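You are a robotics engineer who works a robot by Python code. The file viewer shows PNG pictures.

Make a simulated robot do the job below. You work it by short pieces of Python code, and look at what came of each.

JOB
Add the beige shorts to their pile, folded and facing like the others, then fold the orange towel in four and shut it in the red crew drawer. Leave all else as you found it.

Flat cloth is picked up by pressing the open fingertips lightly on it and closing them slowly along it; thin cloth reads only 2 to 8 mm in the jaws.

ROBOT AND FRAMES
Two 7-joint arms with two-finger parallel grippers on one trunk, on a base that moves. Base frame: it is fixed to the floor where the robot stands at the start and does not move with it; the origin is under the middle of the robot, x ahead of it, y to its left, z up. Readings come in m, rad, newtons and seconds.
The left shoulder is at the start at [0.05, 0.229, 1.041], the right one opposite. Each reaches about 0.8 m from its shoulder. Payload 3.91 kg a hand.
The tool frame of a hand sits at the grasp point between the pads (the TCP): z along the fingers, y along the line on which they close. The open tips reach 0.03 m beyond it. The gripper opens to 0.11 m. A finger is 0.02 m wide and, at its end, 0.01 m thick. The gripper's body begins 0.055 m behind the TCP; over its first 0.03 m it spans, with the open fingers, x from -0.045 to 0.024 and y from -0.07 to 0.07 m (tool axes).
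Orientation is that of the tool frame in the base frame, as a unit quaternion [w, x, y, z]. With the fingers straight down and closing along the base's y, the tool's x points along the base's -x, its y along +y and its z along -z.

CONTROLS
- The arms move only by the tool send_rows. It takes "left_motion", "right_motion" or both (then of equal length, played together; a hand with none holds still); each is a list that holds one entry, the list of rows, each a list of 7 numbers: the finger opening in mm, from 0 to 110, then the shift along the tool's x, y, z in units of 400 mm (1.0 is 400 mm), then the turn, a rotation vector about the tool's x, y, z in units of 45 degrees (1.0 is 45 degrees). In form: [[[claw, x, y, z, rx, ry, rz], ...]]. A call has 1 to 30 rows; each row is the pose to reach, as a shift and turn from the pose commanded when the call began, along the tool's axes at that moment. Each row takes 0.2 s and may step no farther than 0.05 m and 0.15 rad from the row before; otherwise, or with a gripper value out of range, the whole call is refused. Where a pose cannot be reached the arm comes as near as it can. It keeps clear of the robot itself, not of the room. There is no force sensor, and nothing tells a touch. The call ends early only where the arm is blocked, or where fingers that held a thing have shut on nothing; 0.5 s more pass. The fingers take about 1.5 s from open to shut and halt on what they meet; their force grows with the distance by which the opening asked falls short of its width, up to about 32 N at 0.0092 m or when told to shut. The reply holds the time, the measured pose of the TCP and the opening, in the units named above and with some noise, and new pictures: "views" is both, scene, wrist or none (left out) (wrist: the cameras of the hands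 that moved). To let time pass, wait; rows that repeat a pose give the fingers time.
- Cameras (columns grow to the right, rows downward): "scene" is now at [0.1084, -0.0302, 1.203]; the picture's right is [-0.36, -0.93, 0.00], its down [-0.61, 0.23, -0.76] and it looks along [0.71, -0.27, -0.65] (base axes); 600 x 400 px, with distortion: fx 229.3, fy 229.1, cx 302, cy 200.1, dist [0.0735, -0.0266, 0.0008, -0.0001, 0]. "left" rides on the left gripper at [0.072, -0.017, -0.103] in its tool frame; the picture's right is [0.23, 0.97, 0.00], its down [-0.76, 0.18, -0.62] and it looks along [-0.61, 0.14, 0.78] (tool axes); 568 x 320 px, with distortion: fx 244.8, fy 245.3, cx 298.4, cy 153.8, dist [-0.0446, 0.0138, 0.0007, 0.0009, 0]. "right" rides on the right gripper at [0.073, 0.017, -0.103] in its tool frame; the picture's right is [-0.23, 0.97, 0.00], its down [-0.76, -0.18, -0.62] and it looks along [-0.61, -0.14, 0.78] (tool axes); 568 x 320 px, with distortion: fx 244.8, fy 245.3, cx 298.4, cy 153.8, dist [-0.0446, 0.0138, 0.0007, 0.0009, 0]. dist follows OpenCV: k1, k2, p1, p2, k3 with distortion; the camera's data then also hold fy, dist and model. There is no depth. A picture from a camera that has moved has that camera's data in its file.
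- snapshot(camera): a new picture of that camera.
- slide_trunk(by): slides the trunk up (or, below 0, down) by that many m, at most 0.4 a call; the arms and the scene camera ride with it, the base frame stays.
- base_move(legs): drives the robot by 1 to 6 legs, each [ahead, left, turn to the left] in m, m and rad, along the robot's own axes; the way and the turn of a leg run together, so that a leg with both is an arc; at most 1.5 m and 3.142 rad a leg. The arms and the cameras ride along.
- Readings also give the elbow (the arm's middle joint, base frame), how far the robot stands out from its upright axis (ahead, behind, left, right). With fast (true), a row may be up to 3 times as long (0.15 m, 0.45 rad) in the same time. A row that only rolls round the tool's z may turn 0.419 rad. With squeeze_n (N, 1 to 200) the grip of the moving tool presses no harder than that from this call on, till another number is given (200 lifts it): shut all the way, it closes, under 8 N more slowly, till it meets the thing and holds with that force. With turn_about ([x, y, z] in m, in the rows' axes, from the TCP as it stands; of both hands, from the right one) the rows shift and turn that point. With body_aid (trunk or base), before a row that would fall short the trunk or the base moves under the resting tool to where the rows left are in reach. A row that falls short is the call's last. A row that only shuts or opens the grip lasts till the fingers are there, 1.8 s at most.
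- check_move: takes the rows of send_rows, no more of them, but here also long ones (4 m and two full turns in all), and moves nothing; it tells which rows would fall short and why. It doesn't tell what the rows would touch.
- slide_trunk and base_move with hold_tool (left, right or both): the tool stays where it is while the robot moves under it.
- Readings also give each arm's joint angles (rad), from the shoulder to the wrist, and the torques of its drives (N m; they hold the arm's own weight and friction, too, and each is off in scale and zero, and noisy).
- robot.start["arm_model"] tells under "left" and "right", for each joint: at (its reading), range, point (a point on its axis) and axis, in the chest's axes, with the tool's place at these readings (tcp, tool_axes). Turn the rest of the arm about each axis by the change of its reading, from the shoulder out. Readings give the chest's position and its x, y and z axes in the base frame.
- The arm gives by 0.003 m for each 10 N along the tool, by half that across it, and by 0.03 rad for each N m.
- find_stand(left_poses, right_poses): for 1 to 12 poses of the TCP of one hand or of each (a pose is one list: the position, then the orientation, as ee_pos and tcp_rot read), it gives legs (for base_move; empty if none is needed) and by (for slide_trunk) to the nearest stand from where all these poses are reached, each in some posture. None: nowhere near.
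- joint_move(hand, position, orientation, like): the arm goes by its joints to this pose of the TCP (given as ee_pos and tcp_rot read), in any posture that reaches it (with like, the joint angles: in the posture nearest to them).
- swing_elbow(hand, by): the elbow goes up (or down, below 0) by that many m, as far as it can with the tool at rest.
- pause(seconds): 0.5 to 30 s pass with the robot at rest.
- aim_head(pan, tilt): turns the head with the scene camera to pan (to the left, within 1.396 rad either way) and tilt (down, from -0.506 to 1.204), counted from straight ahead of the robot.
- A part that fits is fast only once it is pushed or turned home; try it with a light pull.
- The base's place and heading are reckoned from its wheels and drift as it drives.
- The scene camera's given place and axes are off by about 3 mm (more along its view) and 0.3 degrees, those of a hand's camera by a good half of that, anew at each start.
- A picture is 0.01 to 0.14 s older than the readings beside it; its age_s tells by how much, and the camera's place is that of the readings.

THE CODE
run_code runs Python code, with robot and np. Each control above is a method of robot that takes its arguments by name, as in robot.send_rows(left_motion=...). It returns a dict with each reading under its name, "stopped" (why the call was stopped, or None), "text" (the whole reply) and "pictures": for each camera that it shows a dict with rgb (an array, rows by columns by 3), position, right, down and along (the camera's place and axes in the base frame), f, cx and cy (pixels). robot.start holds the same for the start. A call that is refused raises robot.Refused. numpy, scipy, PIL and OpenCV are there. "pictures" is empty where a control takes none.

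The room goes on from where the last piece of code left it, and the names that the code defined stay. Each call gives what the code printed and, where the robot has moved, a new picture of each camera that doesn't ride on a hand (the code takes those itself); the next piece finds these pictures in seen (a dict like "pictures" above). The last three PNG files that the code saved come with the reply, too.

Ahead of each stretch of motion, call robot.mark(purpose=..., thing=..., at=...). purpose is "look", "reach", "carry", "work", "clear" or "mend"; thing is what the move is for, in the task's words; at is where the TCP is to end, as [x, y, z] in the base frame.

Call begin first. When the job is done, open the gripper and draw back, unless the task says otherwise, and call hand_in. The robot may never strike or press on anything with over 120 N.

Request:
begin()

```text
The code runs in /workdir/runs/start0.
time_s: 0.0
left_ee_pos: [0.4144, 0.057, 0.8434]
left_tcp_rot: [0.004, 0.001, 1.0, -0.001]
left_width: 0.1099
left_joint angles: [1.415, 0.449, -1.415, 1.84, 1.452, -1.688, 1.37]
left_joint torques: [12.91, -1.73, 6.29, 1.59, 0.18, 0.14, -0.08]
left_elbow: [0.3349, 0.3459, 0.9998]
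right_ee_pos: [0.5035, -0.3089, 0.9244]
right_tcp_rot: [0.001, 0.004, 1.0, 0.0]
right_width: 0.1099
right_joint angles: [1.564, 0.915, -1.328, 1.539, -1.583, 1.805, -2.512]
right_joint torques: [17.17, 1.21, 6.36, 0.85, -0.19, 0.06, -0.13]
right_elbow: [0.2538, -0.463, 1.0441]
trunk travel left (down, up): [-0.261, 0.242]
robot x, y, heading: [0.0017, 0.003, -0.001]
stands out: [0.55, 0.3, 0.4, 0.53]
chest position: [-0.0001, 0.0001, 1.0412]
chest axes: [[1.0, 0.0, 0.0], [0.0, 1.0, 0.0], [0.0, 0.0, 1.0]]
head pan, tilt: [-0.365, 0.709]
at 0 s; pictures: scene
```

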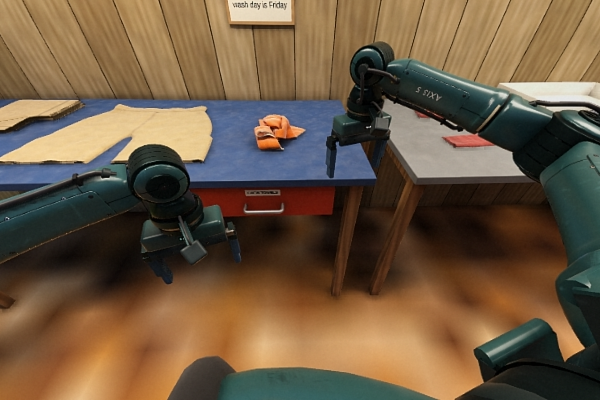

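```python
import numpy as np, cv2
from PIL import Image
print(robot.start.keys())
print(robot.start['arm_model'])
def save(p,name,scale=2):
    im=Image.fromarray(p['rgb']); im=im.resize((im.width*scale,im.height*scale),Image.LANCZOS); im.save(name)
for c in ['scene','left','right']:
    r=robot.snapshot(camera=c)
    p=r['pictures'][c]
    print(c,{k:v for k,v in p.items() if k!='rgb'})
    save(p,c+'.png')
print(r['text'])
```

```text
dict_keys(['stopped', 'text', 'time_s', 'left_ee_pos', 'left_tcp_rot', 'left_width', 'left_joint angles', 'left_joint torques', 'left_elbow', 'right_ee_pos', 'right_tcp_rot', 'right_width', 'right_joint angles', 'right_joint torques', 'right_elbow', 'trunk travel left (down, up)', 'robot x, y, heading', 'stands out', 'chest position', 'chest axes', 'head pan, tilt', 'pictures', 'arm_model'])
{'left': {'at': [1.41529, 0.44907, -1.41599, 1.83923, 1.45194, -1.68738, 1.37008], 'range': [[-1.15192, 2.96706], [-0.40143, 2.56563], [-2.56563, 2.56563], [0.03491, 2.51327], [-2.86234, 2.86234], [-2.00713, 2.00713], [-3.00197, 3.00197]], 'point': [[0.05, 0.1646, 0.0], [0.05, 0.229, 0.0], [0.1328, 0.2694, -0.013], [0.3348, 0.3458, -0.0415], [0.3732, 0.256, -0.0322], [0.4131, 0.0575, -0.0078], [0.4134, 0.0573, -0.0628]], 'axis': [[0.0, -1.0, 0.0], [0.1548, 0.0, 0.9879], [-0.89, -0.4342, 0.1395], [-0.0868, -0.1389, -0.9865], [-0.1956, 0.9733, -0.1198], [-0.9802, -0.1978, -0.0061], [-0.0067, 0.0022, 1.0]], 'slides': [False, False, False, False, False, False, False], 'tcp': [0.4143, 0.057, -0.1978], 'tool_axes': [[-1.0, 0.0016, -0.0067], [0.0016, 1.0, -0.0022], [0.0067, -0.0022, -1.0]]}, 'right': {'at': [1.56329, 0.91525, -1.32854, 1.53938, -1.58389, 1.80484, -2.51101], 'range': [[-1.15192, 2.96706], [-0.40143, 2.56563], [-2.56563, 2.56563], [0.03491, 2.51327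], [-2.86234, 2.86234], [-2.00713, 2.00713], [-3.00197, 3.00197]], 'point': [[0.05, -0.1646, 0.0], [0.05, -0.229, 0.0], [0.1067, -0.3027, -0.0004], [0.2544, -0.4629, 0.0032], [0.3419, -0.4247, 0.0254], [0.5031, -0.3091, 0.0731], [0.5032, -0.3091, 0.0181]], 'axis': [[0.0, -1.0, 0.0], [-0.0076, 0.0, -1.0], [0.6096, -0.7927, -0.0046], [-0.1828, -0.1462, 0.9722], [0.7901, 0.5666, 0.2337], [-0.5827, 0.8127, -0.0007], [0.0019, 0.0005, -1.0]], 'slides': [False, False, False, False, False, False, False], 'tcp': [0.5035, -0.309, -0.1169], 'tool_axes': [[-1.0, 0.0086, -0.0019], [0.0086, 1.0, 0.0005], [0.0019, 0.0005, -1.0]]}}
scene {'position': array([ 0.1084, -0.0302,  1.203 ]), 'right': array([-0.3567, -0.9342,  0.    ]), 'down': array([-0.6074,  0.2319, -0.7598]), 'along': array([ 0.7098, -0.271 , -0.6502]), 'f': 229.3, 'cx': 302.0, 'cy': 200.1, 'fy': 229.1, 'dist': array([ 0.0735, -0.0266,  0.0008, -0.0001,  0.    ]), 'model': 'radial', 'age_s': 0.028}
left {'position': array([0.3411, 0.041 , 0.946 ]), 'right': array([-0.2264,  0.974 , -0.0042]), 'down': array([0.7569, 0.1787, 0.6286]), 'along': array([ 0.6131,  0.1392, -0.7777]), 'f': 244.8, 'cx': 298.4, 'cy': 153.8, 'fy': 245.3, 'dist': array([-0.0446,  0.0138,  0.0007,  0.0009,  0.    ]), 'model': 'radial', 'age_s': 0.024}
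right {'position': array([ 0.4316, -0.2916,  1.0269]), 'right': array([2.348e-01, 9.721e-01, 6.000e-04]), 'down': array([ 0.7584, -0.1836,  0.6253]), 'along': array([ 0.608 , -0.1464, -0.7803]), 'f': 244.8, 'cx': 298.4, 'cy': 153.8, 'fy': 245.3, 'dist': array([-0.0446,  0.0138,  0.0007,  0.0009,  0.    ]), 'model': 'radial', 'age_s': 0.02}
taken
at 0 s; pictures: scene.png, left.png, right.png
```

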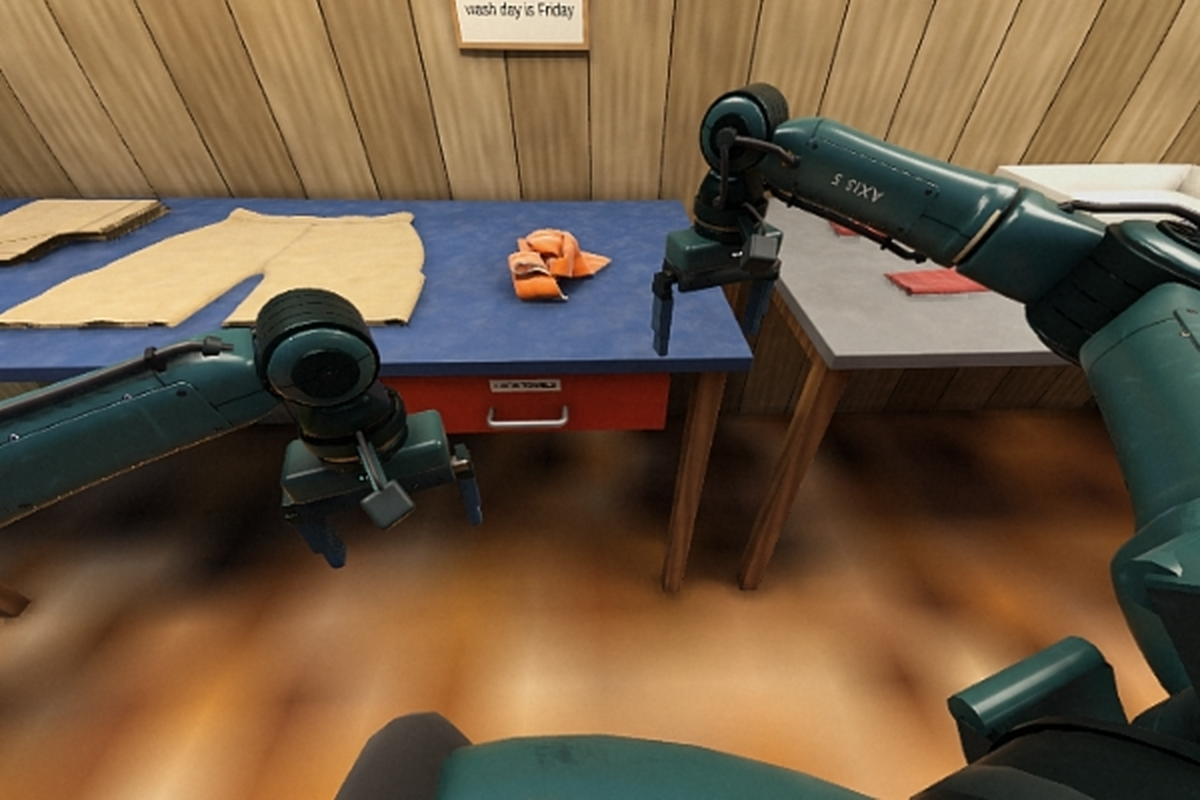

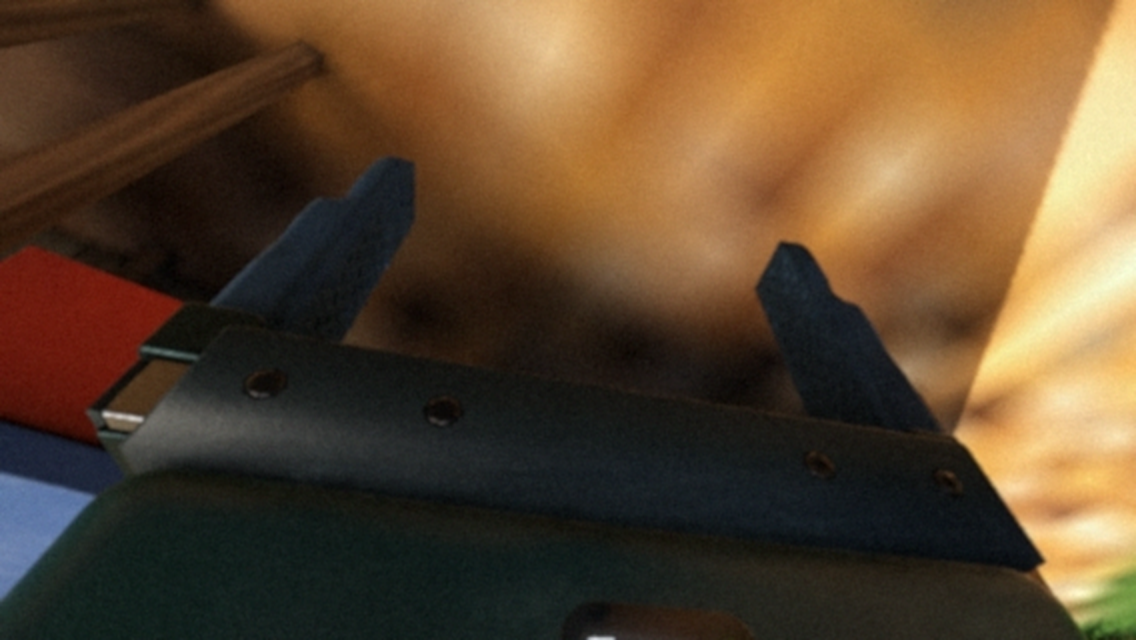

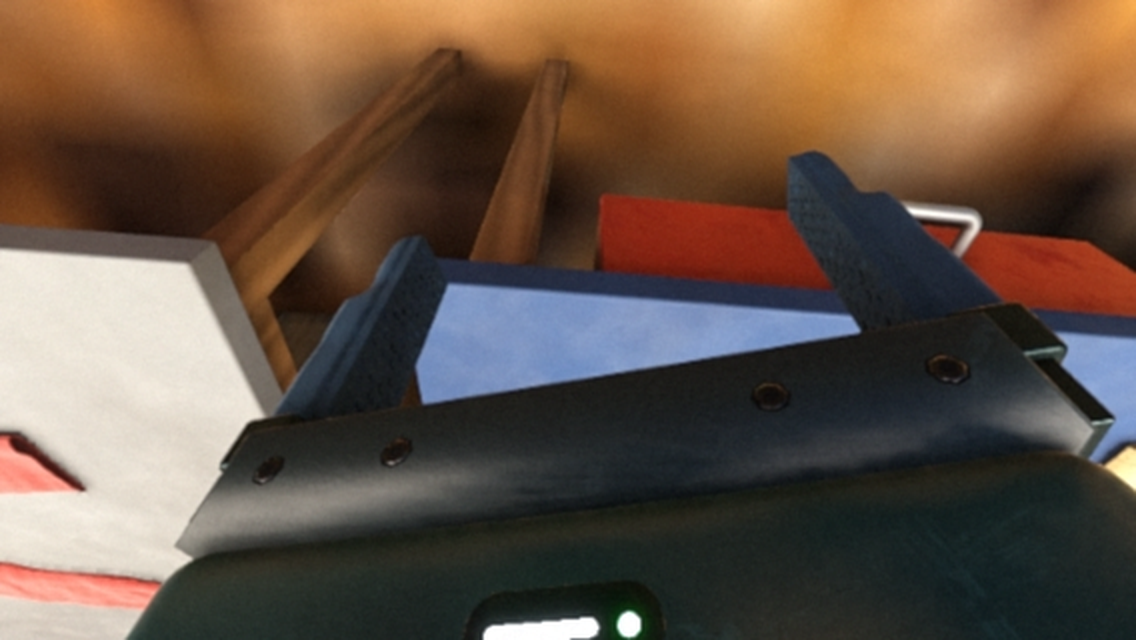

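```python
from scipy.spatial.transform import Rotation as Rot
def Kof(p): return np.array([[p['f'],0,p['cx']],[0,p['fy'],p['cy']],[0,0,1.]])
def ray(p,u,v):
    q=cv2.undistortPointsIter(np.array([[[u,v]]],float),Kof(p),np.array(p['dist'],float),None,None,(3,100,1e-9))[0,0]
    d=q[0]*np.array(p['right'])+q[1]*np.array(p['down'])+np.array(p['along'])
    return np.array(p['position']),d/np.linalg.norm(d)
def onz(p,u,v,z):
    o,d=ray(p,u,v); return o+d*(z-o[2])/d[2]
def tri(*obs):
    A=np.zeros((3,3));b=np.zeros(3);L=[]
    for p,u,v in obs:
        o,d=ray(p,u,v);M=np.eye(3)-np.outer(d,d);A+=M;b+=M@o;L.append((M,o))
    x=np.linalg.solve(A,b); return x,[round(float(np.linalg.norm(M@(x-o))),4) for M,o in L]
def proj(p,X):
    X=np.atleast_2d(X)-np.array(p['position'])
    c=np.stack([X@p['right'],X@p['down'],X@p['along']],1)
    x=c[:,0]/c[:,2];y=c[:,1]/c[:,2];k1,k2,p1,p2,k3=p['dist'];r2=x*x+y*y
    s=1+k1*r2+k2*r2*r2+k3*r2**3
    xd=x*s+2*p1*x*y+p2*(r2+2*x*x);yd=y*s+p1*(r2+2*y*y)+2*p2*x*y
    uv=np.stack([xd*p['f']+p['cx'],yd*p['fy']+p['cy']],1)
    uv[(c[:,2]<=0.01)|(r2>3.2)]=-1e4
    return uv
def snap(c): return robot.snapshot(camera=c)['pictures'][c]
np.set_printoptions(precision=4,suppress=True)
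S0=snap('scene');R0=snap('right');L0=snap('left')
print(tri((S0,376,179),(R0,223.5,142)))
print(tri((S0,416,178),(R0,96,131)))
print(tri((S0,333,214.5),(R0,301,97.5)))
robot.mark(purpose='look',thing='beige shorts and their pile',at=[0.4144,0.057,0.8434])
r=robot.aim_head(pan=0.15,tilt=0.45)
S1=r['pictures']['scene'];save(S1,'a.png',3)
```

```text
(array([ 0.5514, -0.4144,  0.8167]), [0.0135, 0.0135])
(array([ 0.5229, -0.5533,  0.7983]), [0.0013, 0.0013])
(array([ 0.6071, -0.3323,  0.6486]), [0.0036, 0.0036])
at 1 s; pictures: scene, a.png
```

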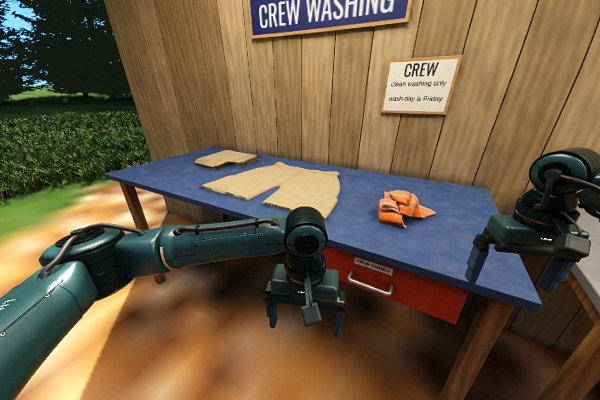

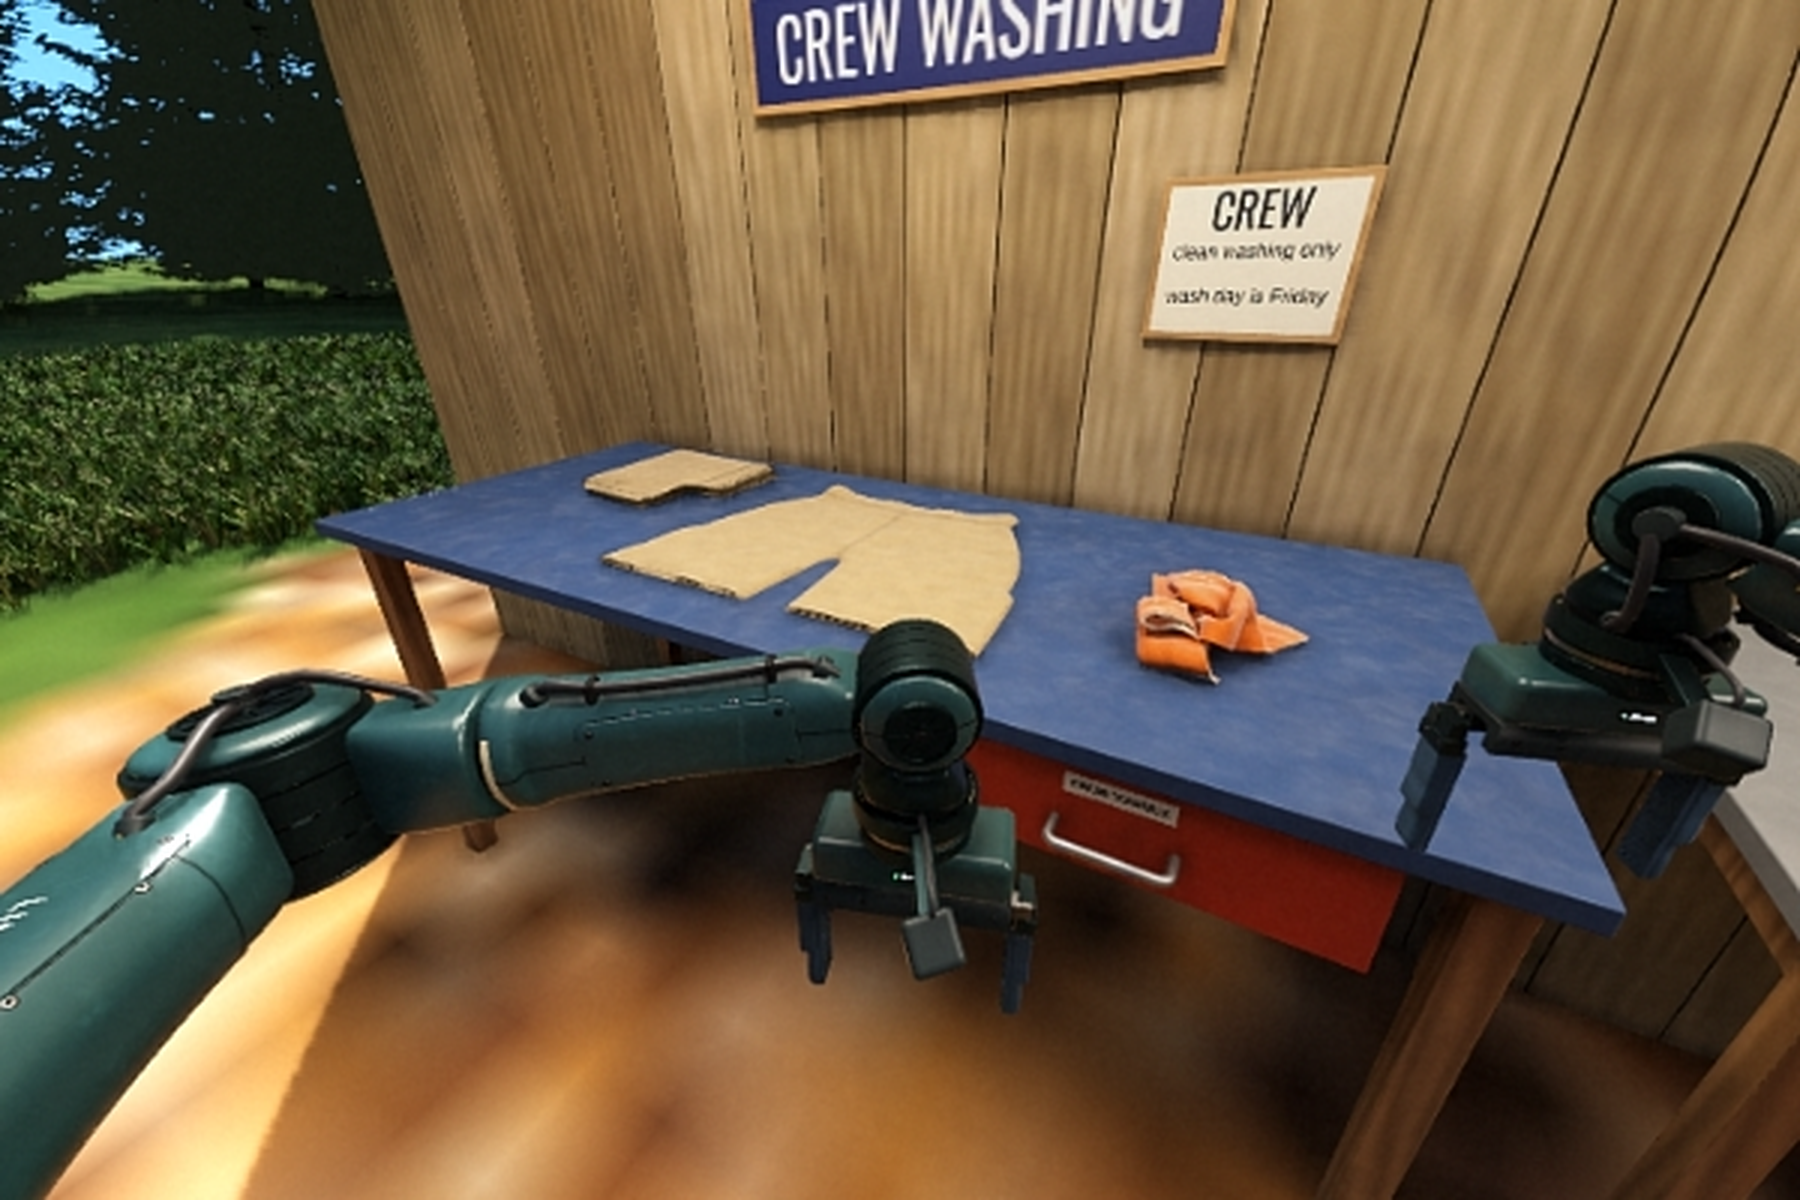

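```python
def snapavg(c,n=4):
    ps=[snap(c) for _ in range(n)]
    p=dict(ps[-1]);p['rgb']=np.mean([q['rgb'].astype(float) for q in ps],0).round().astype(np.uint8);return p
def top(p,z,xr,yr,res=0.001,grid=0.1,name=None):
    xs=np.arange(xr[1],xr[0],-res);ys=np.arange(yr[1],yr[0],-res)
    X,Y=np.meshgrid(xs,ys,indexing='ij')
    uv=proj(p,np.stack([X.ravel(),Y.ravel(),np.full(X.size,z)],1)).astype(np.float32)
    im=cv2.remap(p['rgb'],uv[:,0].reshape(X.shape),uv[:,1].reshape(X.shape),cv2.INTER_CUBIC)
    im=np.ascontiguousarray(im)
    if grid:
        ov=im.copy()
        for x in np.arange(np.ceil(xr[0]/grid)*grid,xr[1],grid):
            i=int(round((xr[1]-x)/res));cv2.line(ov,(0,i),(im.shape[1],i),(255,255,255),1);cv2.putText(im,'%.2f'%x,(2,i-2),0,0.45,(0,255,0),1);cv2.putText(ov,'%.2f'%x,(2,i-2),0,0.45,(0,255,0),1)
        for y in np.arange(np.ceil(yr[0]/grid)*grid,yr[1],grid):
            j=int(round((yr[1]-y)/res));cv2.line(ov,(j,0),(j,im.shape[0]),(255,255,255),1);cv2.putText(im,'%.2f'%y,(j+2,12),0,0.45,(0,255,0),1);cv2.putText(ov,'%.2f'%y,(j+2,12),0,0.45,(0,255,0),1)
        im=cv2.addWeighted(im,0.7,ov,0.3,0)
    if name: Image.fromarray(im).save(name)
    return im
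def crop(p,u0,v0,u1,v1,s,name):
    im=Image.fromarray(p['rgb'][v0:v1,u0:u1]);im=im.resize((im.width*s,im.height*s),Image.BICUBIC);im.save(name)
S1=snapavg('scene')
for z in [0.76,0.78,0.8,0.82]:
    a=[onz(S0,u/2,v/2,z)[:2] for u,v in [(752,358),(400,363),(10,369)]]
    b=[onz(R0,u/2,v/2,z)[:2] for u,v in [(450,283),(850,314),(1130,335)]]
    d=a[2]-a[0];d/=np.linalg.norm(d);n=np.array([d[1],-d[0]])
    print(z,a,[round(float((q-a[0])@n),4) for q in b],np.degrees(np.arctan2(n[1],n[0])))
top(S1,0.79,(0.4,1.6),(-0.6,1.5),res=0.0013,name='a.png')
crop(S1,170,135,360,230,8,'b.png')
```

```text
0.76 [array([ 0.6051, -0.4814]), array([0.7964, 0.0603]), array([0.9867, 0.6088])] [-0.025, -0.0258, -0.0276] -19.289473373140687
0.78 [array([ 0.5827, -0.461 ]), array([0.7653, 0.0562]), array([0.947, 0.58 ])] [-0.0122, -0.013, -0.0146] -19.289473373140687
0.8 [array([ 0.5603, -0.4407]), array([0.7343, 0.0521]), array([0.9074, 0.5511])] [0.0006, -0.0001, -0.0016] -19.289473373140684
0.82 [array([ 0.5379, -0.4203]), array([0.7032, 0.048 ]), array([0.8677, 0.5223])] [0.0134, 0.0128, 0.0114] -19.289473373140684
at 1 s; pictures: a.png, b.png
```

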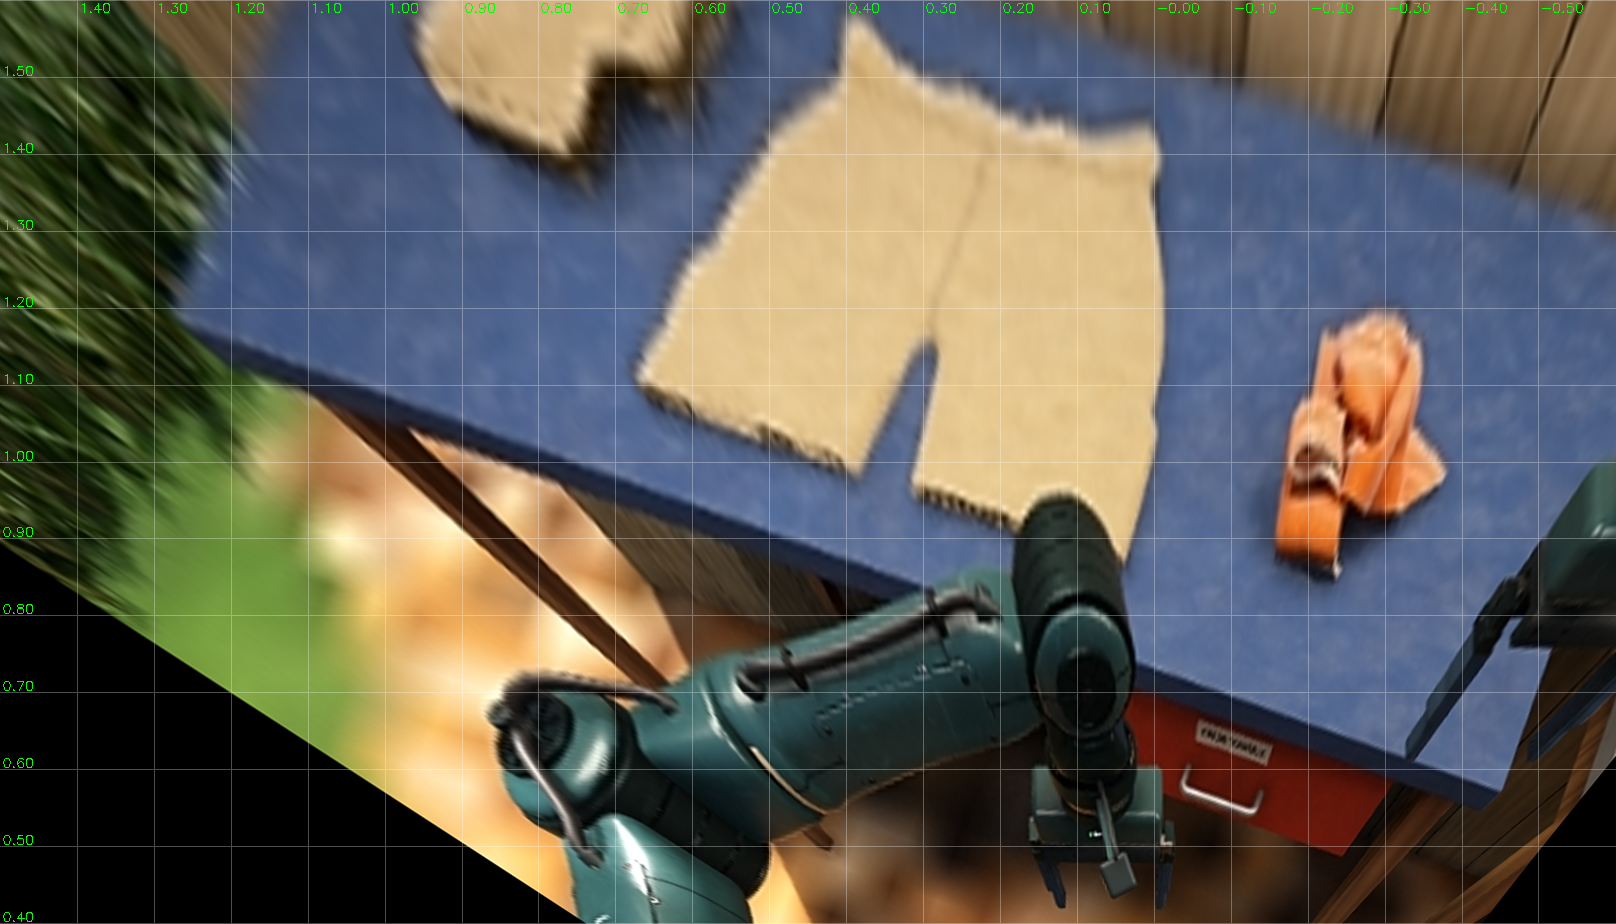

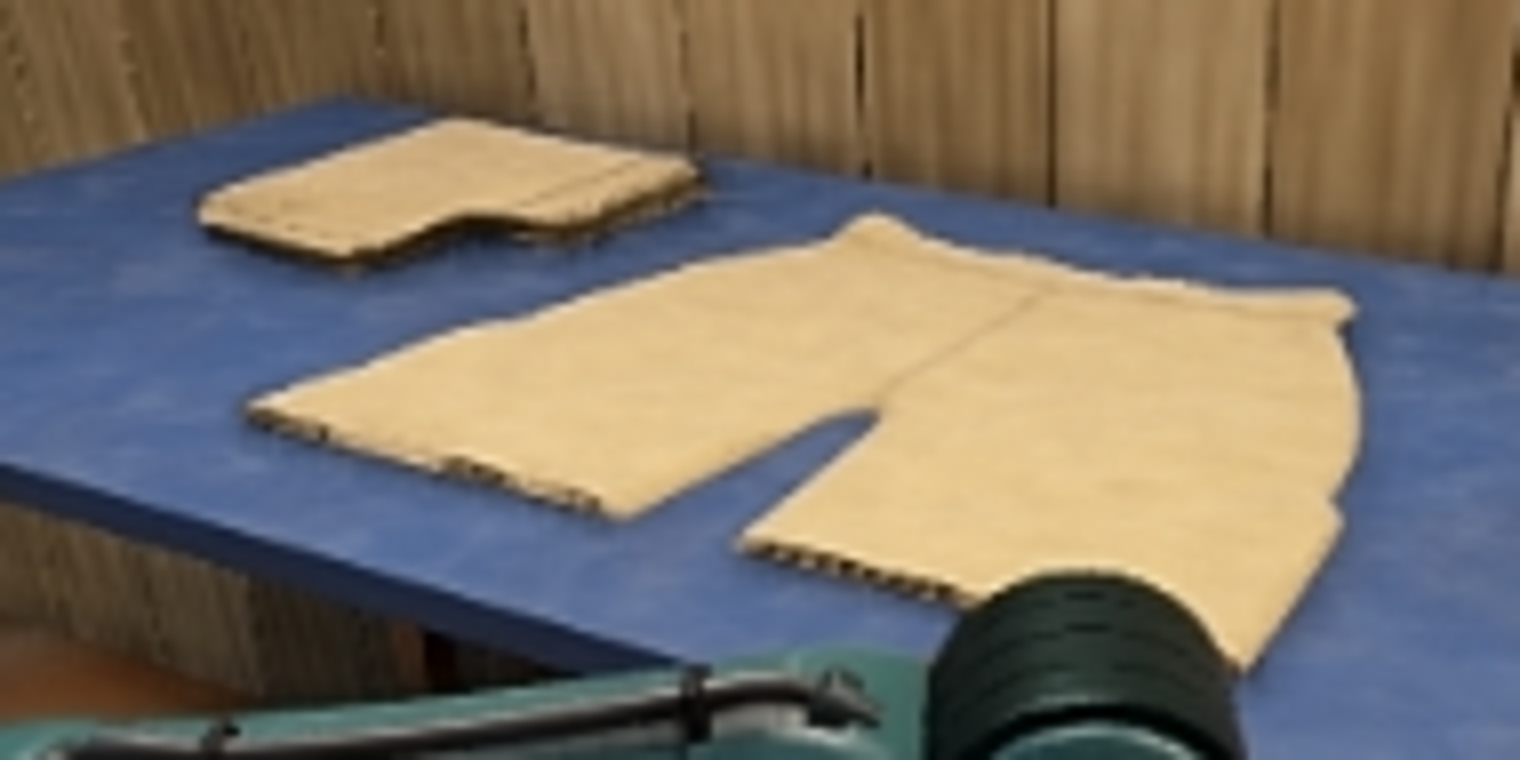

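```python
TH=np.radians(-19.29);TO=np.array([0.5603,-0.4407,0.]);ZT=0.80
def TR(): return Rot.from_euler('z',TH).as_matrix()
def W(a,l,z): return TO+TR()@np.array([a,l,z])
def T(X): return TR().T@(np.array(X)-TO)
def tcam(p):
    q=dict(p);q['position']=T(p['position'])
    for k in ['right','down','along']: q[k]=TR().T@np.array(p[k])
    return q
top(tcam(S1),0.805,(-0.1,0.85),(-0.1,1.95),res=0.0012,name='a.png')
top(tcam(S1),0.84,(0.2,0.85),(1.1,1.9),res=0.0008,name='b.png')
print(T([0,0,0]),T(robot.start['left_ee_pos']),T(robot.start['right_ee_pos']))
```

```text
[-0.6744  0.2309  0.    ] [-0.3021  0.4216  0.8434] [-0.0972  0.1056  0.9244]
at 1 s; pictures: a.png, b.png
```

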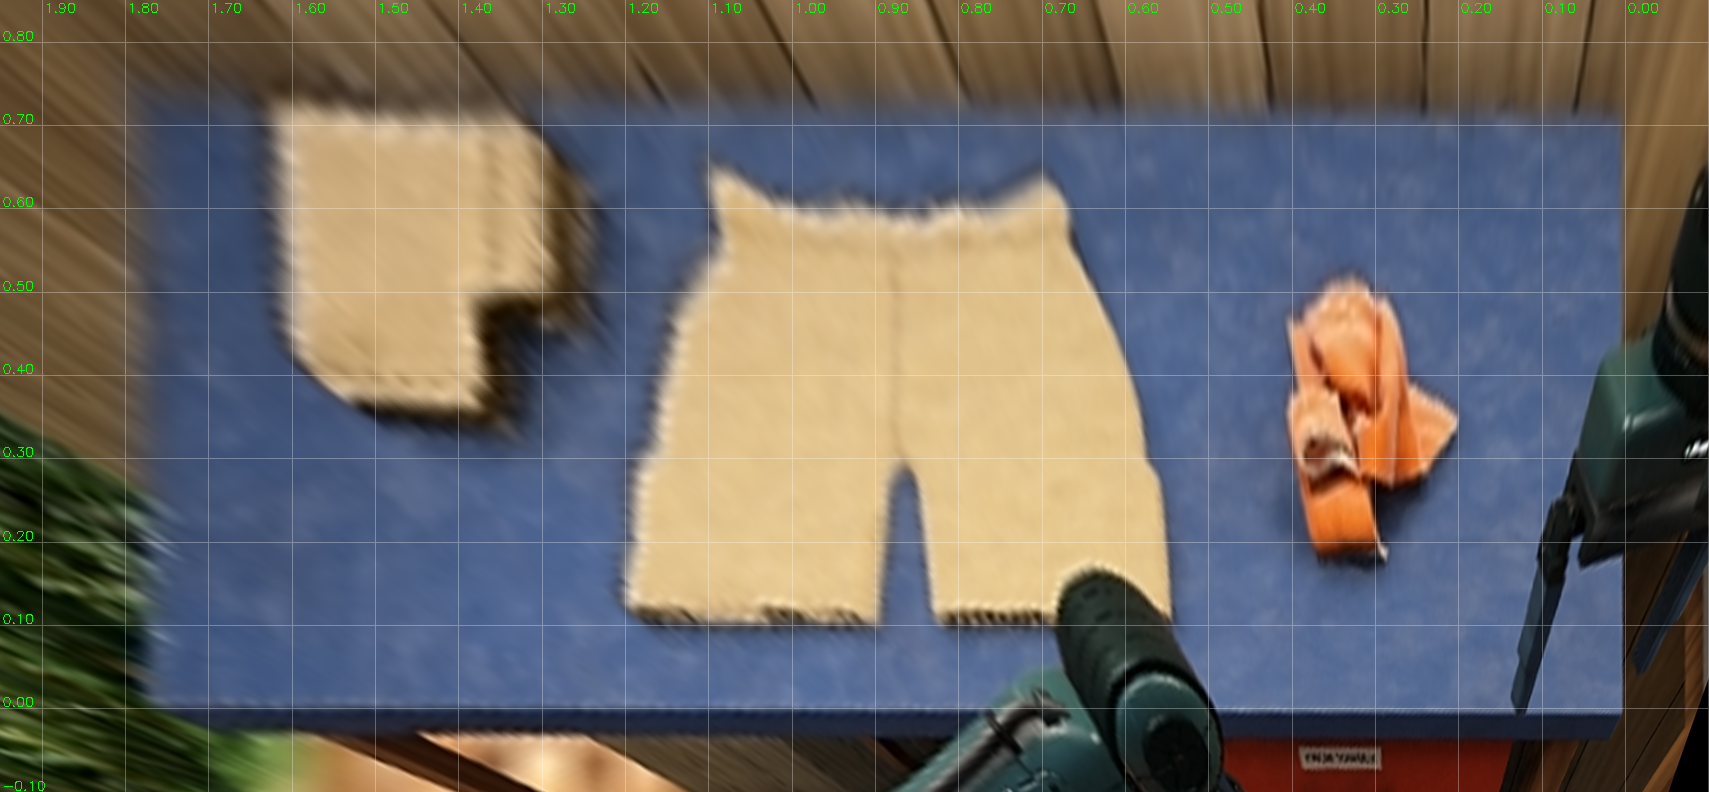

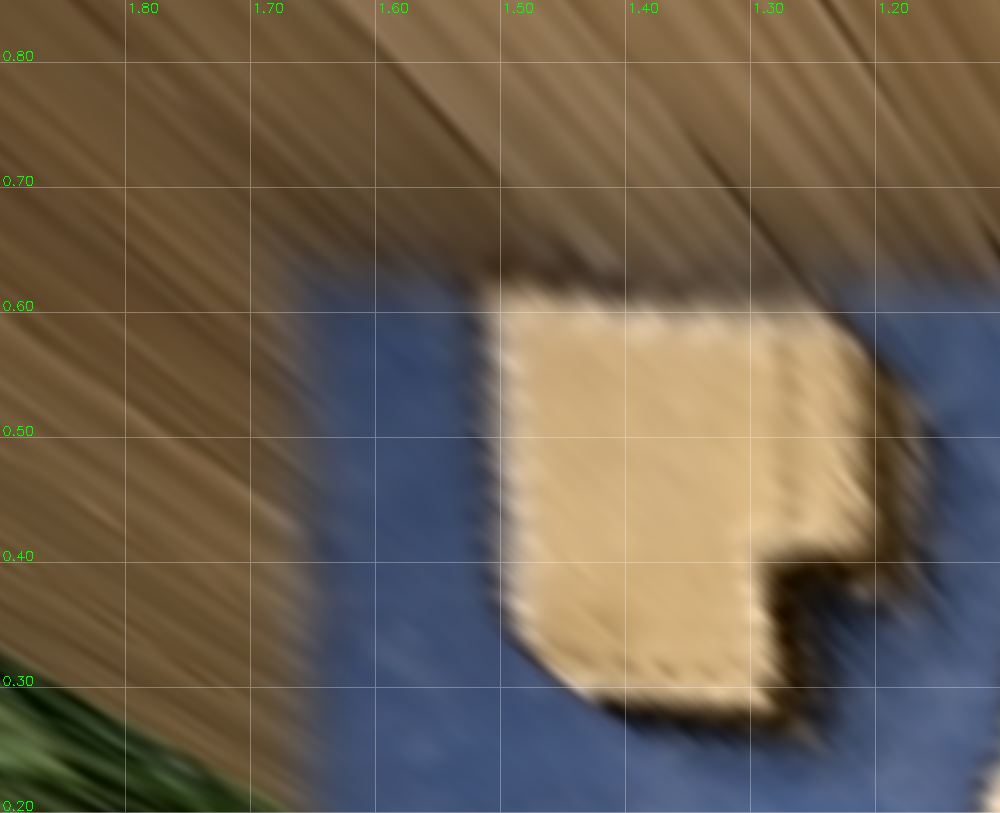

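```python
from scipy.spatial.transform import Slerp
from scipy.optimize import least_squares
AM=robot.start['arm_model']
def q2R(q): return Rot.from_quat([q[1],q[2],q[3],q[0]])
def R2q(R):
    q=R.as_quat();return [q[3],q[0],q[1],q[2]]
def fk(h,q):
    m=AM[h];Rm=np.eye(3);t=np.zeros(3);pts=[]
    for i in range(7):
        p=np.array(m['point'][i]);a=np.array(m['axis'][i]);a=a/np.linalg.norm(a)
        pts.append(Rm@p+t)
        Ri=Rot.from_rotvec(a*(q[i]-m['at'][i])).as_matrix()
        t=Rm@(p-Ri@p)+t;Rm=Rm@Ri
    return Rm@np.array(m['tcp'])+t,Rm@np.array(m['tool_axes']).T,pts
ST=dict(robot.start);CMD={};GR={'left':110.,'right':110.}
def upd(r):
    for k,v in r.items():
        if k not in('pictures',): ST[k]=v
    return r
def sync(hs=('left','right')):
    for h in hs: CMD[h]=(np.array(ST[h+'_ee_pos'],float),q2R(ST[h+'_tcp_rot']))
sync()
DOWN=Rot.from_matrix(np.array([[-1,0,0],[0,1,0],[0,0,-1.]]))
def ori(yaw=0,tilt=0,lean=0,roll=0):
    # table axes. yaw about z; tilt>0: fingers point ahead (of yawed frame); lean>0: fingers point left; roll about the tool z
    return Rot.from_euler('z',yaw,degrees=True)*Rot.from_euler('x',lean,degrees=True)*Rot.from_euler('y',-tilt,degrees=True)*DOWN*Rot.from_euler('z',roll,degrees=True)
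def RW(R): return Rot.from_euler('z',TH)*R
def RT(R): return Rot.from_euler('z',-TH)*R
def cur(h): return T(CMD[h][0]),RT(CMD[h][1])
def rowof(h,g,p,R,base=None):
    p0,R0=base or CMD[h]
    return [float(g)]+[float(x) for x in R0.inv().apply(p-p0)/0.4]+[float(x) for x in (R0.inv()*R).as_rotvec()/(np.pi/4)]
def status():
    for h in ['left','right']:
        R=RT(q2R(ST[h+'_tcp_rot'])).as_matrix()
        print(h,'T',T(ST[h+'_ee_pos']),'err',np.round((T(ST[h+'_ee_pos'])-cur(h)[0])*1000,1),'w',ST[h+'_width'],'z',R[:,2].round(2),'y',R[:,1].round(2),'q',np.round(ST[h+'_joint angles'],2),'elb',T(ST[h+'_elbow']).round(2))
    x=ST['robot x, y, heading'];print('base T',T([x[0],x[1],0])[:2],'hd',round(np.degrees(x[2]-TH),1),'chest z',ST['chest position'][2],'out',ST['stands out'],'t',ST['time_s'],'stopped',ST['stopped'])
def plan(h,wps,step=0.04,astep=0.12):
    """wps: list of (pos_T,R_T,grip,n or None); straight segments -> list of (p,R,g) in world"""
    p0,R0=CMD[h];g0=GR[h];out=[]
    for w in wps:
        p,R,g,n=(list(w)+[None]*4)[:4]
        p=p0 if p is None else W(*p);R=R0 if R is None else RW(R);g=g0 if g is None else g
        rv=(R0.inv()*R).as_rotvec()
        if n is None: n=int(max(1,np.ceil(np.linalg.norm(p-p0)/step),np.ceil(np.linalg.norm(rv)/astep)))
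        for i in range(1,n+1):
            s=i/n;out.append((p0+(p-p0)*s,R0*Rot.from_rotvec(rv*s),g0+(g-g0)*s))
        p0,R0,g0=p,R,g
    return out
def tpath(lst): return [(W(*p),RW(R),g) for p,R,g in lst]
def pad(P,n): return P+[P[-1]]*(n-len(P))
def check(left=None,right=None):
    P={h:v for h,v in(('left',left),('right',right)) if v};n=max(len(v) for v in P.values())
    idx=sorted(set(np.linspace(0,n-1,min(n,30)).round().astype(int)))
    kw={h+'_motion':[[rowof(h,v[i][2],v[i][0],v[i][1]) for i in idx]] for h,v in ((h,pad(v,n)) for h,v in P.items())}
    r=robot.check_move(**kw);print(n,'rows:',r['text'][:900]);return r
def run(left=None,right=None,views=None,**kw2):
    P={h:v for h,v in(('left',left),('right',right)) if v};n=max(len(v) for v in P.values())
    P={h:pad(v,n) for h,v in P.items()}
    k=int(np.ceil(n/30));b=np.linspace(0,n,k+1).round().astype(int)
    for i0,i1 in zip(b[:-1],b[1:]):
        kw={h+'_motion':[[rowof(h,g,p,R) for p,R,g in v[i0:i1]]] for h,v in P.items()}
        if views and i1==n: kw['views']=views
        r=upd(robot.send_rows(**kw,**kw2))
        for h,v in P.items(): CMD[h]=(v[i1-1][0],v[i1-1][1]);GR[h]=v[i1-1][2]
        bad=r['stopped'] or any(np.linalg.norm(np.array(r[h+'_ee_pos'])-CMD[h][0])>0.012 for h in P)
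        if bad:
            print('!!',r['text'][:1500]);sync(P.keys());r['bad']=True;return r
    r['bad']=False
    return r
def mark(purpose,thing,atT): robot.mark(purpose=purpose,thing=thing,at=[float(x) for x in W(*atT)])
for h in ['left','right']:
    p,Rm,pts=fk(h,ST[h+'_joint angles']);print(p,np.linalg.norm(pts[3]-pts[1]),np.linalg.norm(pts[5]-pts[3]),np.linalg.norm(p-pts[5]))
    p,Rm,pts=fk(h,np.zeros(7));print(p,Rm.round(2),np.round(pts,3))
def Rb(R): return RT(R)
Lw=plan('left',[(T([0.30,0.38,0.80]),RT(ori(0)),None,12)])
Rw=plan('right',[(T([0.30,-0.38,0.80]),RT(ori(0)),None,12)])
r=check(Lw,Rw);print(r.keys())
```

```text
[ 0.4141  0.0569 -0.1976] 0.31060510165791444 0.3006384372033535 0.19000444731630883
[ 0.0499  0.2291 -0.7999] [[-1. -0.  0.]
 [-0.  1.  0.]
 [-0.  0. -1.]] [[ 0.05   0.165  0.   ]
 [ 0.05   0.229  0.   ]
 [ 0.05   0.229 -0.093]
 [ 0.07   0.229 -0.31 ]
 [ 0.05   0.229 -0.406]
 [ 0.05   0.229 -0.61 ]
 [ 0.05   0.229 -0.665]]
[ 0.5036 -0.3088 -0.1164] 0.31064257674959045 0.3006528574157391 0.19000044736242616
[ 0.05   -0.2288 -0.8   ] [[-1.  0. -0.]
 [ 0.  1.  0.]
 [ 0. -0. -1.]] [[ 0.05  -0.165  0.   ]
 [ 0.05  -0.229  0.   ]
 [ 0.05  -0.229 -0.093]
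 [ 0.07  -0.229 -0.31 ]
 [ 0.05  -0.229 -0.406]
 [ 0.05  -0.229 -0.61 ]
 [ 0.05  -0.229 -0.665]]
12 rows: every row is in reach
dict_keys(['stopped', 'text', 'every row is in reach', 'pictures'])
at 1 s; pictures: scene
```

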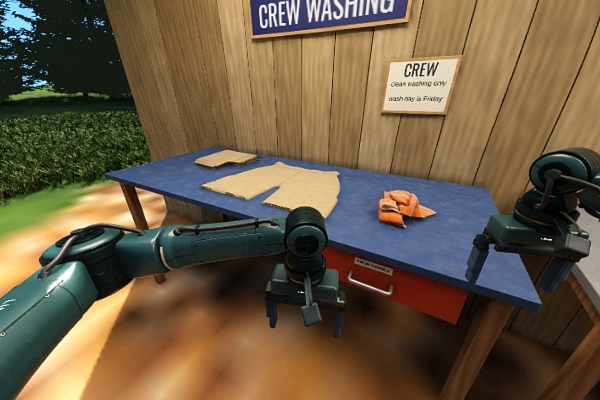

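```python
def trunk(by,**k):
    r=upd(robot.slide_trunk(by=by,**k));sync();return r
def baseT():
    x=ST['robot x, y, heading'];return np.r_[T([x[0],x[1],0])[:2],x[2]-TH]
def legto(a,l,hd,frm=None):
    b=baseT() if frm is None else frm;d=np.array([a,l])-b[:2];c,s=np.cos(b[2]),np.sin(b[2])
    return [float(c*d[0]+s*d[1]),float(-s*d[0]+c*d[1]),float(np.radians(hd)-b[2])]
def arc(a,l,hd):
    # body twist whose arc ends at the goal
    x,y,t=legto(a,l,hd)
    if abs(t)<1e-4: return [x,y,t]
    V=np.array([[np.sin(t),-(1-np.cos(t))],[1-np.cos(t),np.sin(t)]])/t
    v=np.linalg.solve(V,[x,y]);return [float(v[0]),float(v[1]),t]
def drive(a,l,hd,**k):
    r=upd(robot.base_move(legs=[arc(a,l,hd)],**k));sync();print(r['stopped'],baseT());return r
mark('reach','beige shorts',(-0.05,1.35,0.96))
trunk(0.2)
Lw=plan('left',[(T([0.24,0.38,0.96]),RT(ori(0)),None,10)])
Rw=plan('right',[(T([0.24,-0.38,0.96]),RT(ori(0)),None,10)])
r=run(Lw,Rw);status()
```

```text
left T [-0.5733  0.6688  0.9615] err [0.1 0.  1.5] w 0.1099 z [ 0.01  0.   -1.  ] y [-0.33  0.94 -0.  ] q [ 1.12  1.79 -1.56  2.4   1.31 -1.2   0.66] elb [-0.84  0.74  1.26]
right T [-0.3231 -0.0478  0.9606] err [-0.8  0.7  0.6] w 0.1099 z [ 0. -0. -1.] y [-0.33  0.94 -0.  ] q [ 1.14  1.79 -1.59  2.4  -1.84  1.21 -2.48] elb [-0.49 -0.27  1.26]
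base T [-0.6737  0.2343] hd 19.2 chest z 1.2411 out [0.3, 0.3, 0.6, 0.6] t 6.9 stopped None
at 7 s; pictures: scene
```

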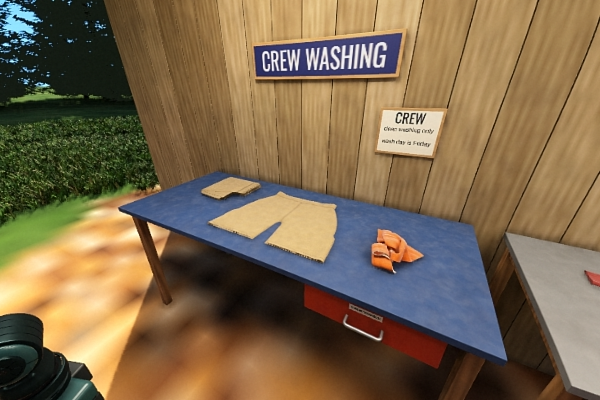

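```python
S2=snapavg('scene')
mark('reach','beige shorts',(-0.02,1.38,0.96))
drive(-0.27,1.0,0)
r=upd(robot.aim_head(pan=0.1,tilt=0.75))
S3=snapavg('scene',6);save(S3,'a.png',3)
top(tcam(S3),0.805,(-0.1,0.85),(-0.1,1.95),res=0.0012,name='b.png');status()
```

```text
None [-0.2739  0.9847 -0.0053]
left T [-0.0335  1.3624  0.9613] err [ 0.1  0.3 -0.2] w 0.1099 z [ 0. -0. -1.] y [ 0.01  1.   -0.  ] q [ 1.11  1.79 -1.56  2.4   1.3  -1.2   0.66] elb [-0.26  1.52  1.26]
right T [-0.0365  0.6035  0.9609] err [0.2 0.3 0.1] w 0.1099 z [ 0. -0. -1.] y [ 0.  1. -0.] q [ 1.14  1.79 -1.59  2.4  -1.84  1.21 -2.48] elb [-0.27  0.45  1.26]
base T [-0.2737  0.9849] hd -0.3 chest z 1.241 out [0.3, 0.3, 0.6, 0.6] t 14.6 stopped None
at 15 s; pictures: scene, a.png, b.png
```

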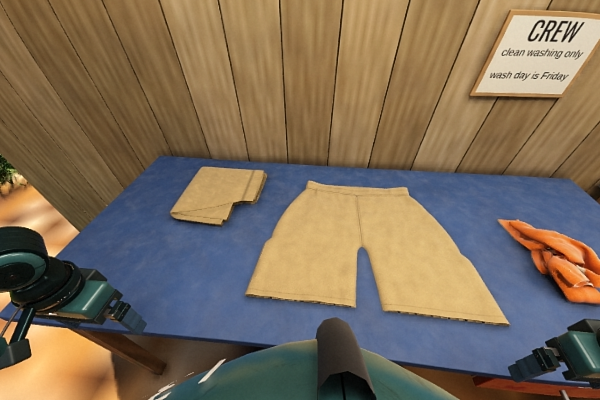

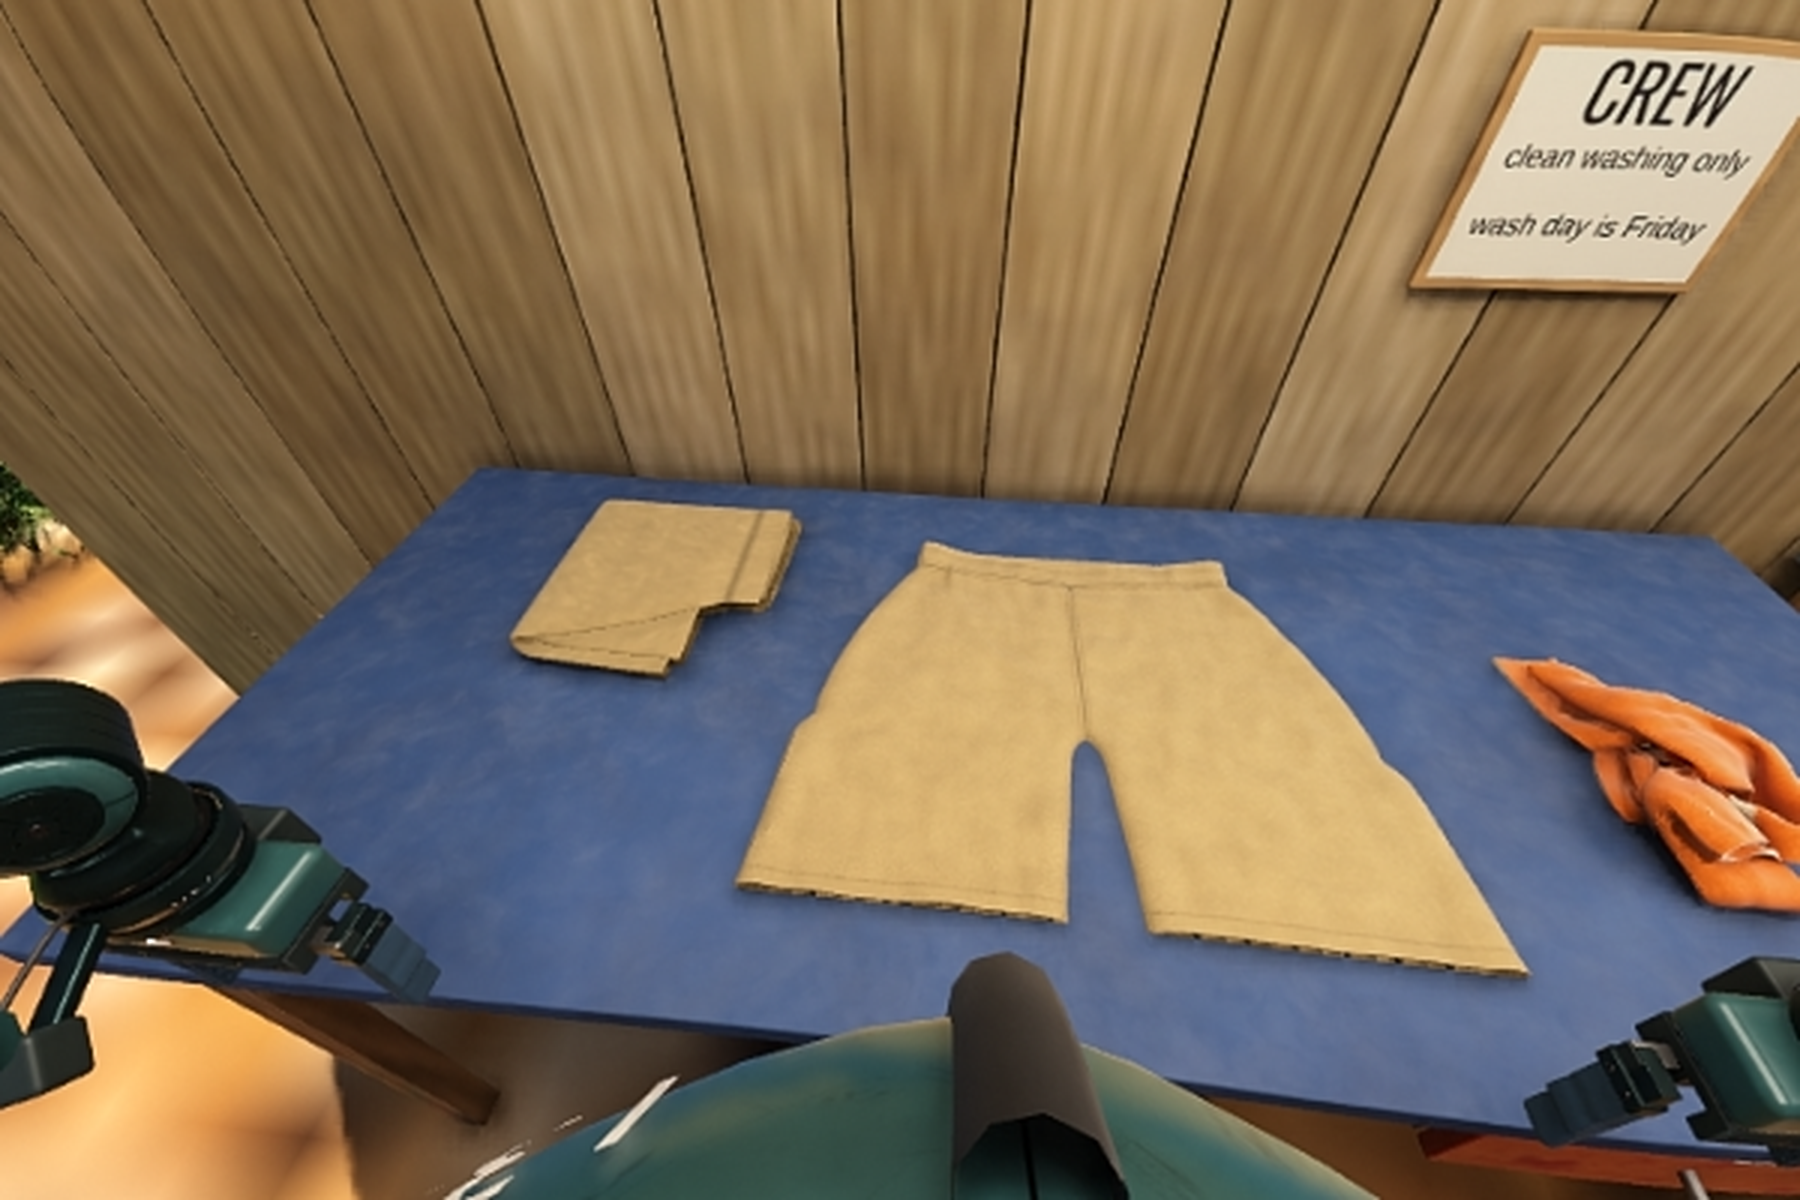

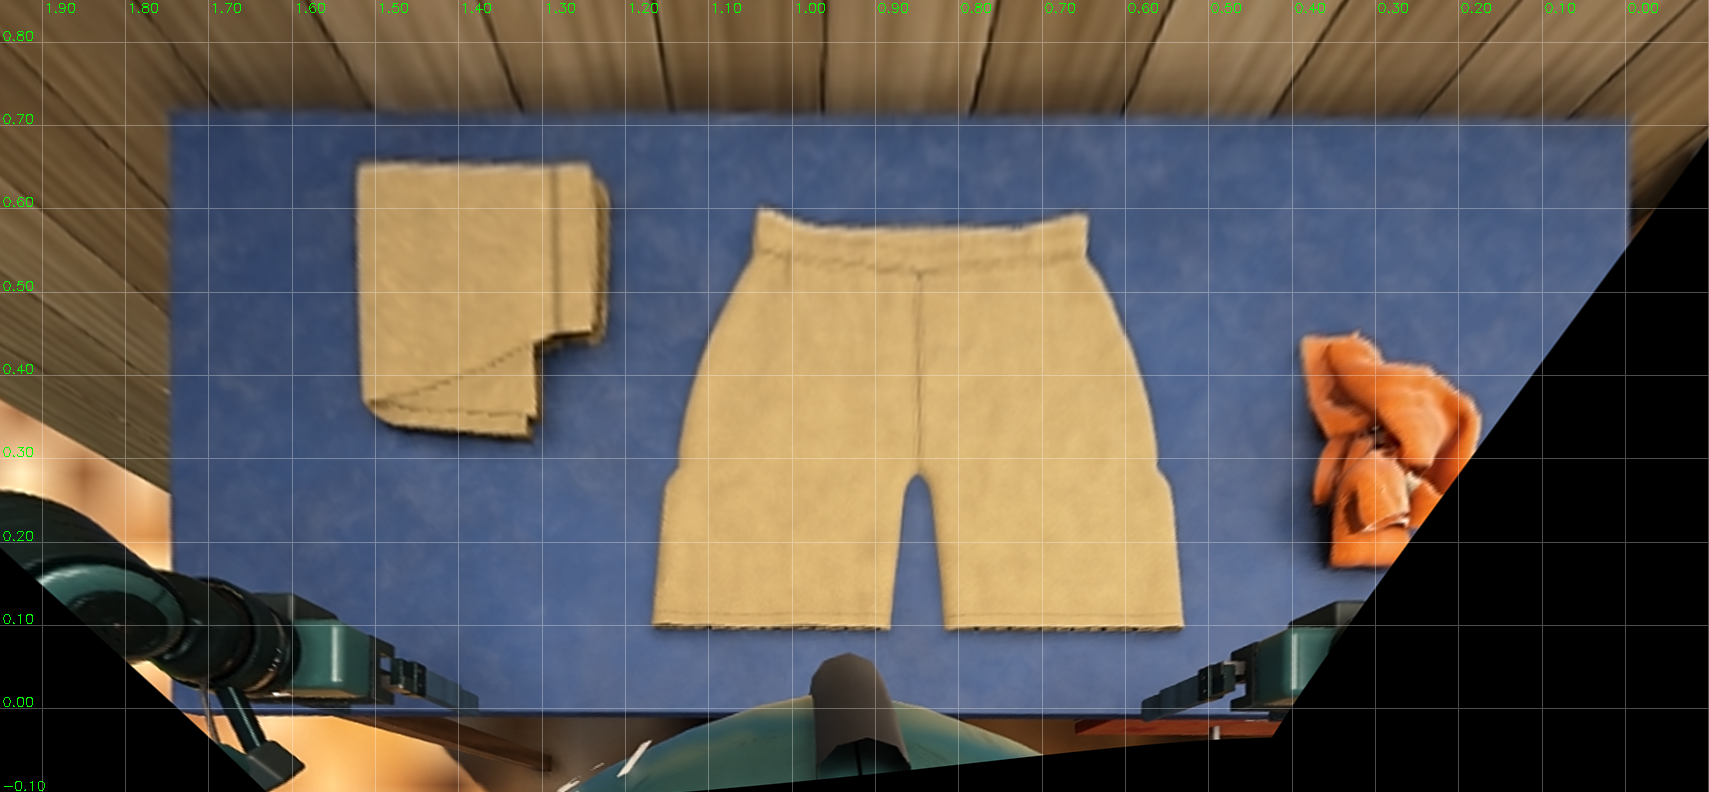

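```python
S3=snapavg('scene',16)
crop(S3,160,155,280,235,12,'a.png')
top(tcam(S3),0.835,(0.22,0.72),(1.1,1.62),res=0.0005,name='b.png',grid=0.05)
crop(S3,290,170,430,215,12,'c.png')
```

```text
at 15 s; pictures: a.png, b.png, c.png
```

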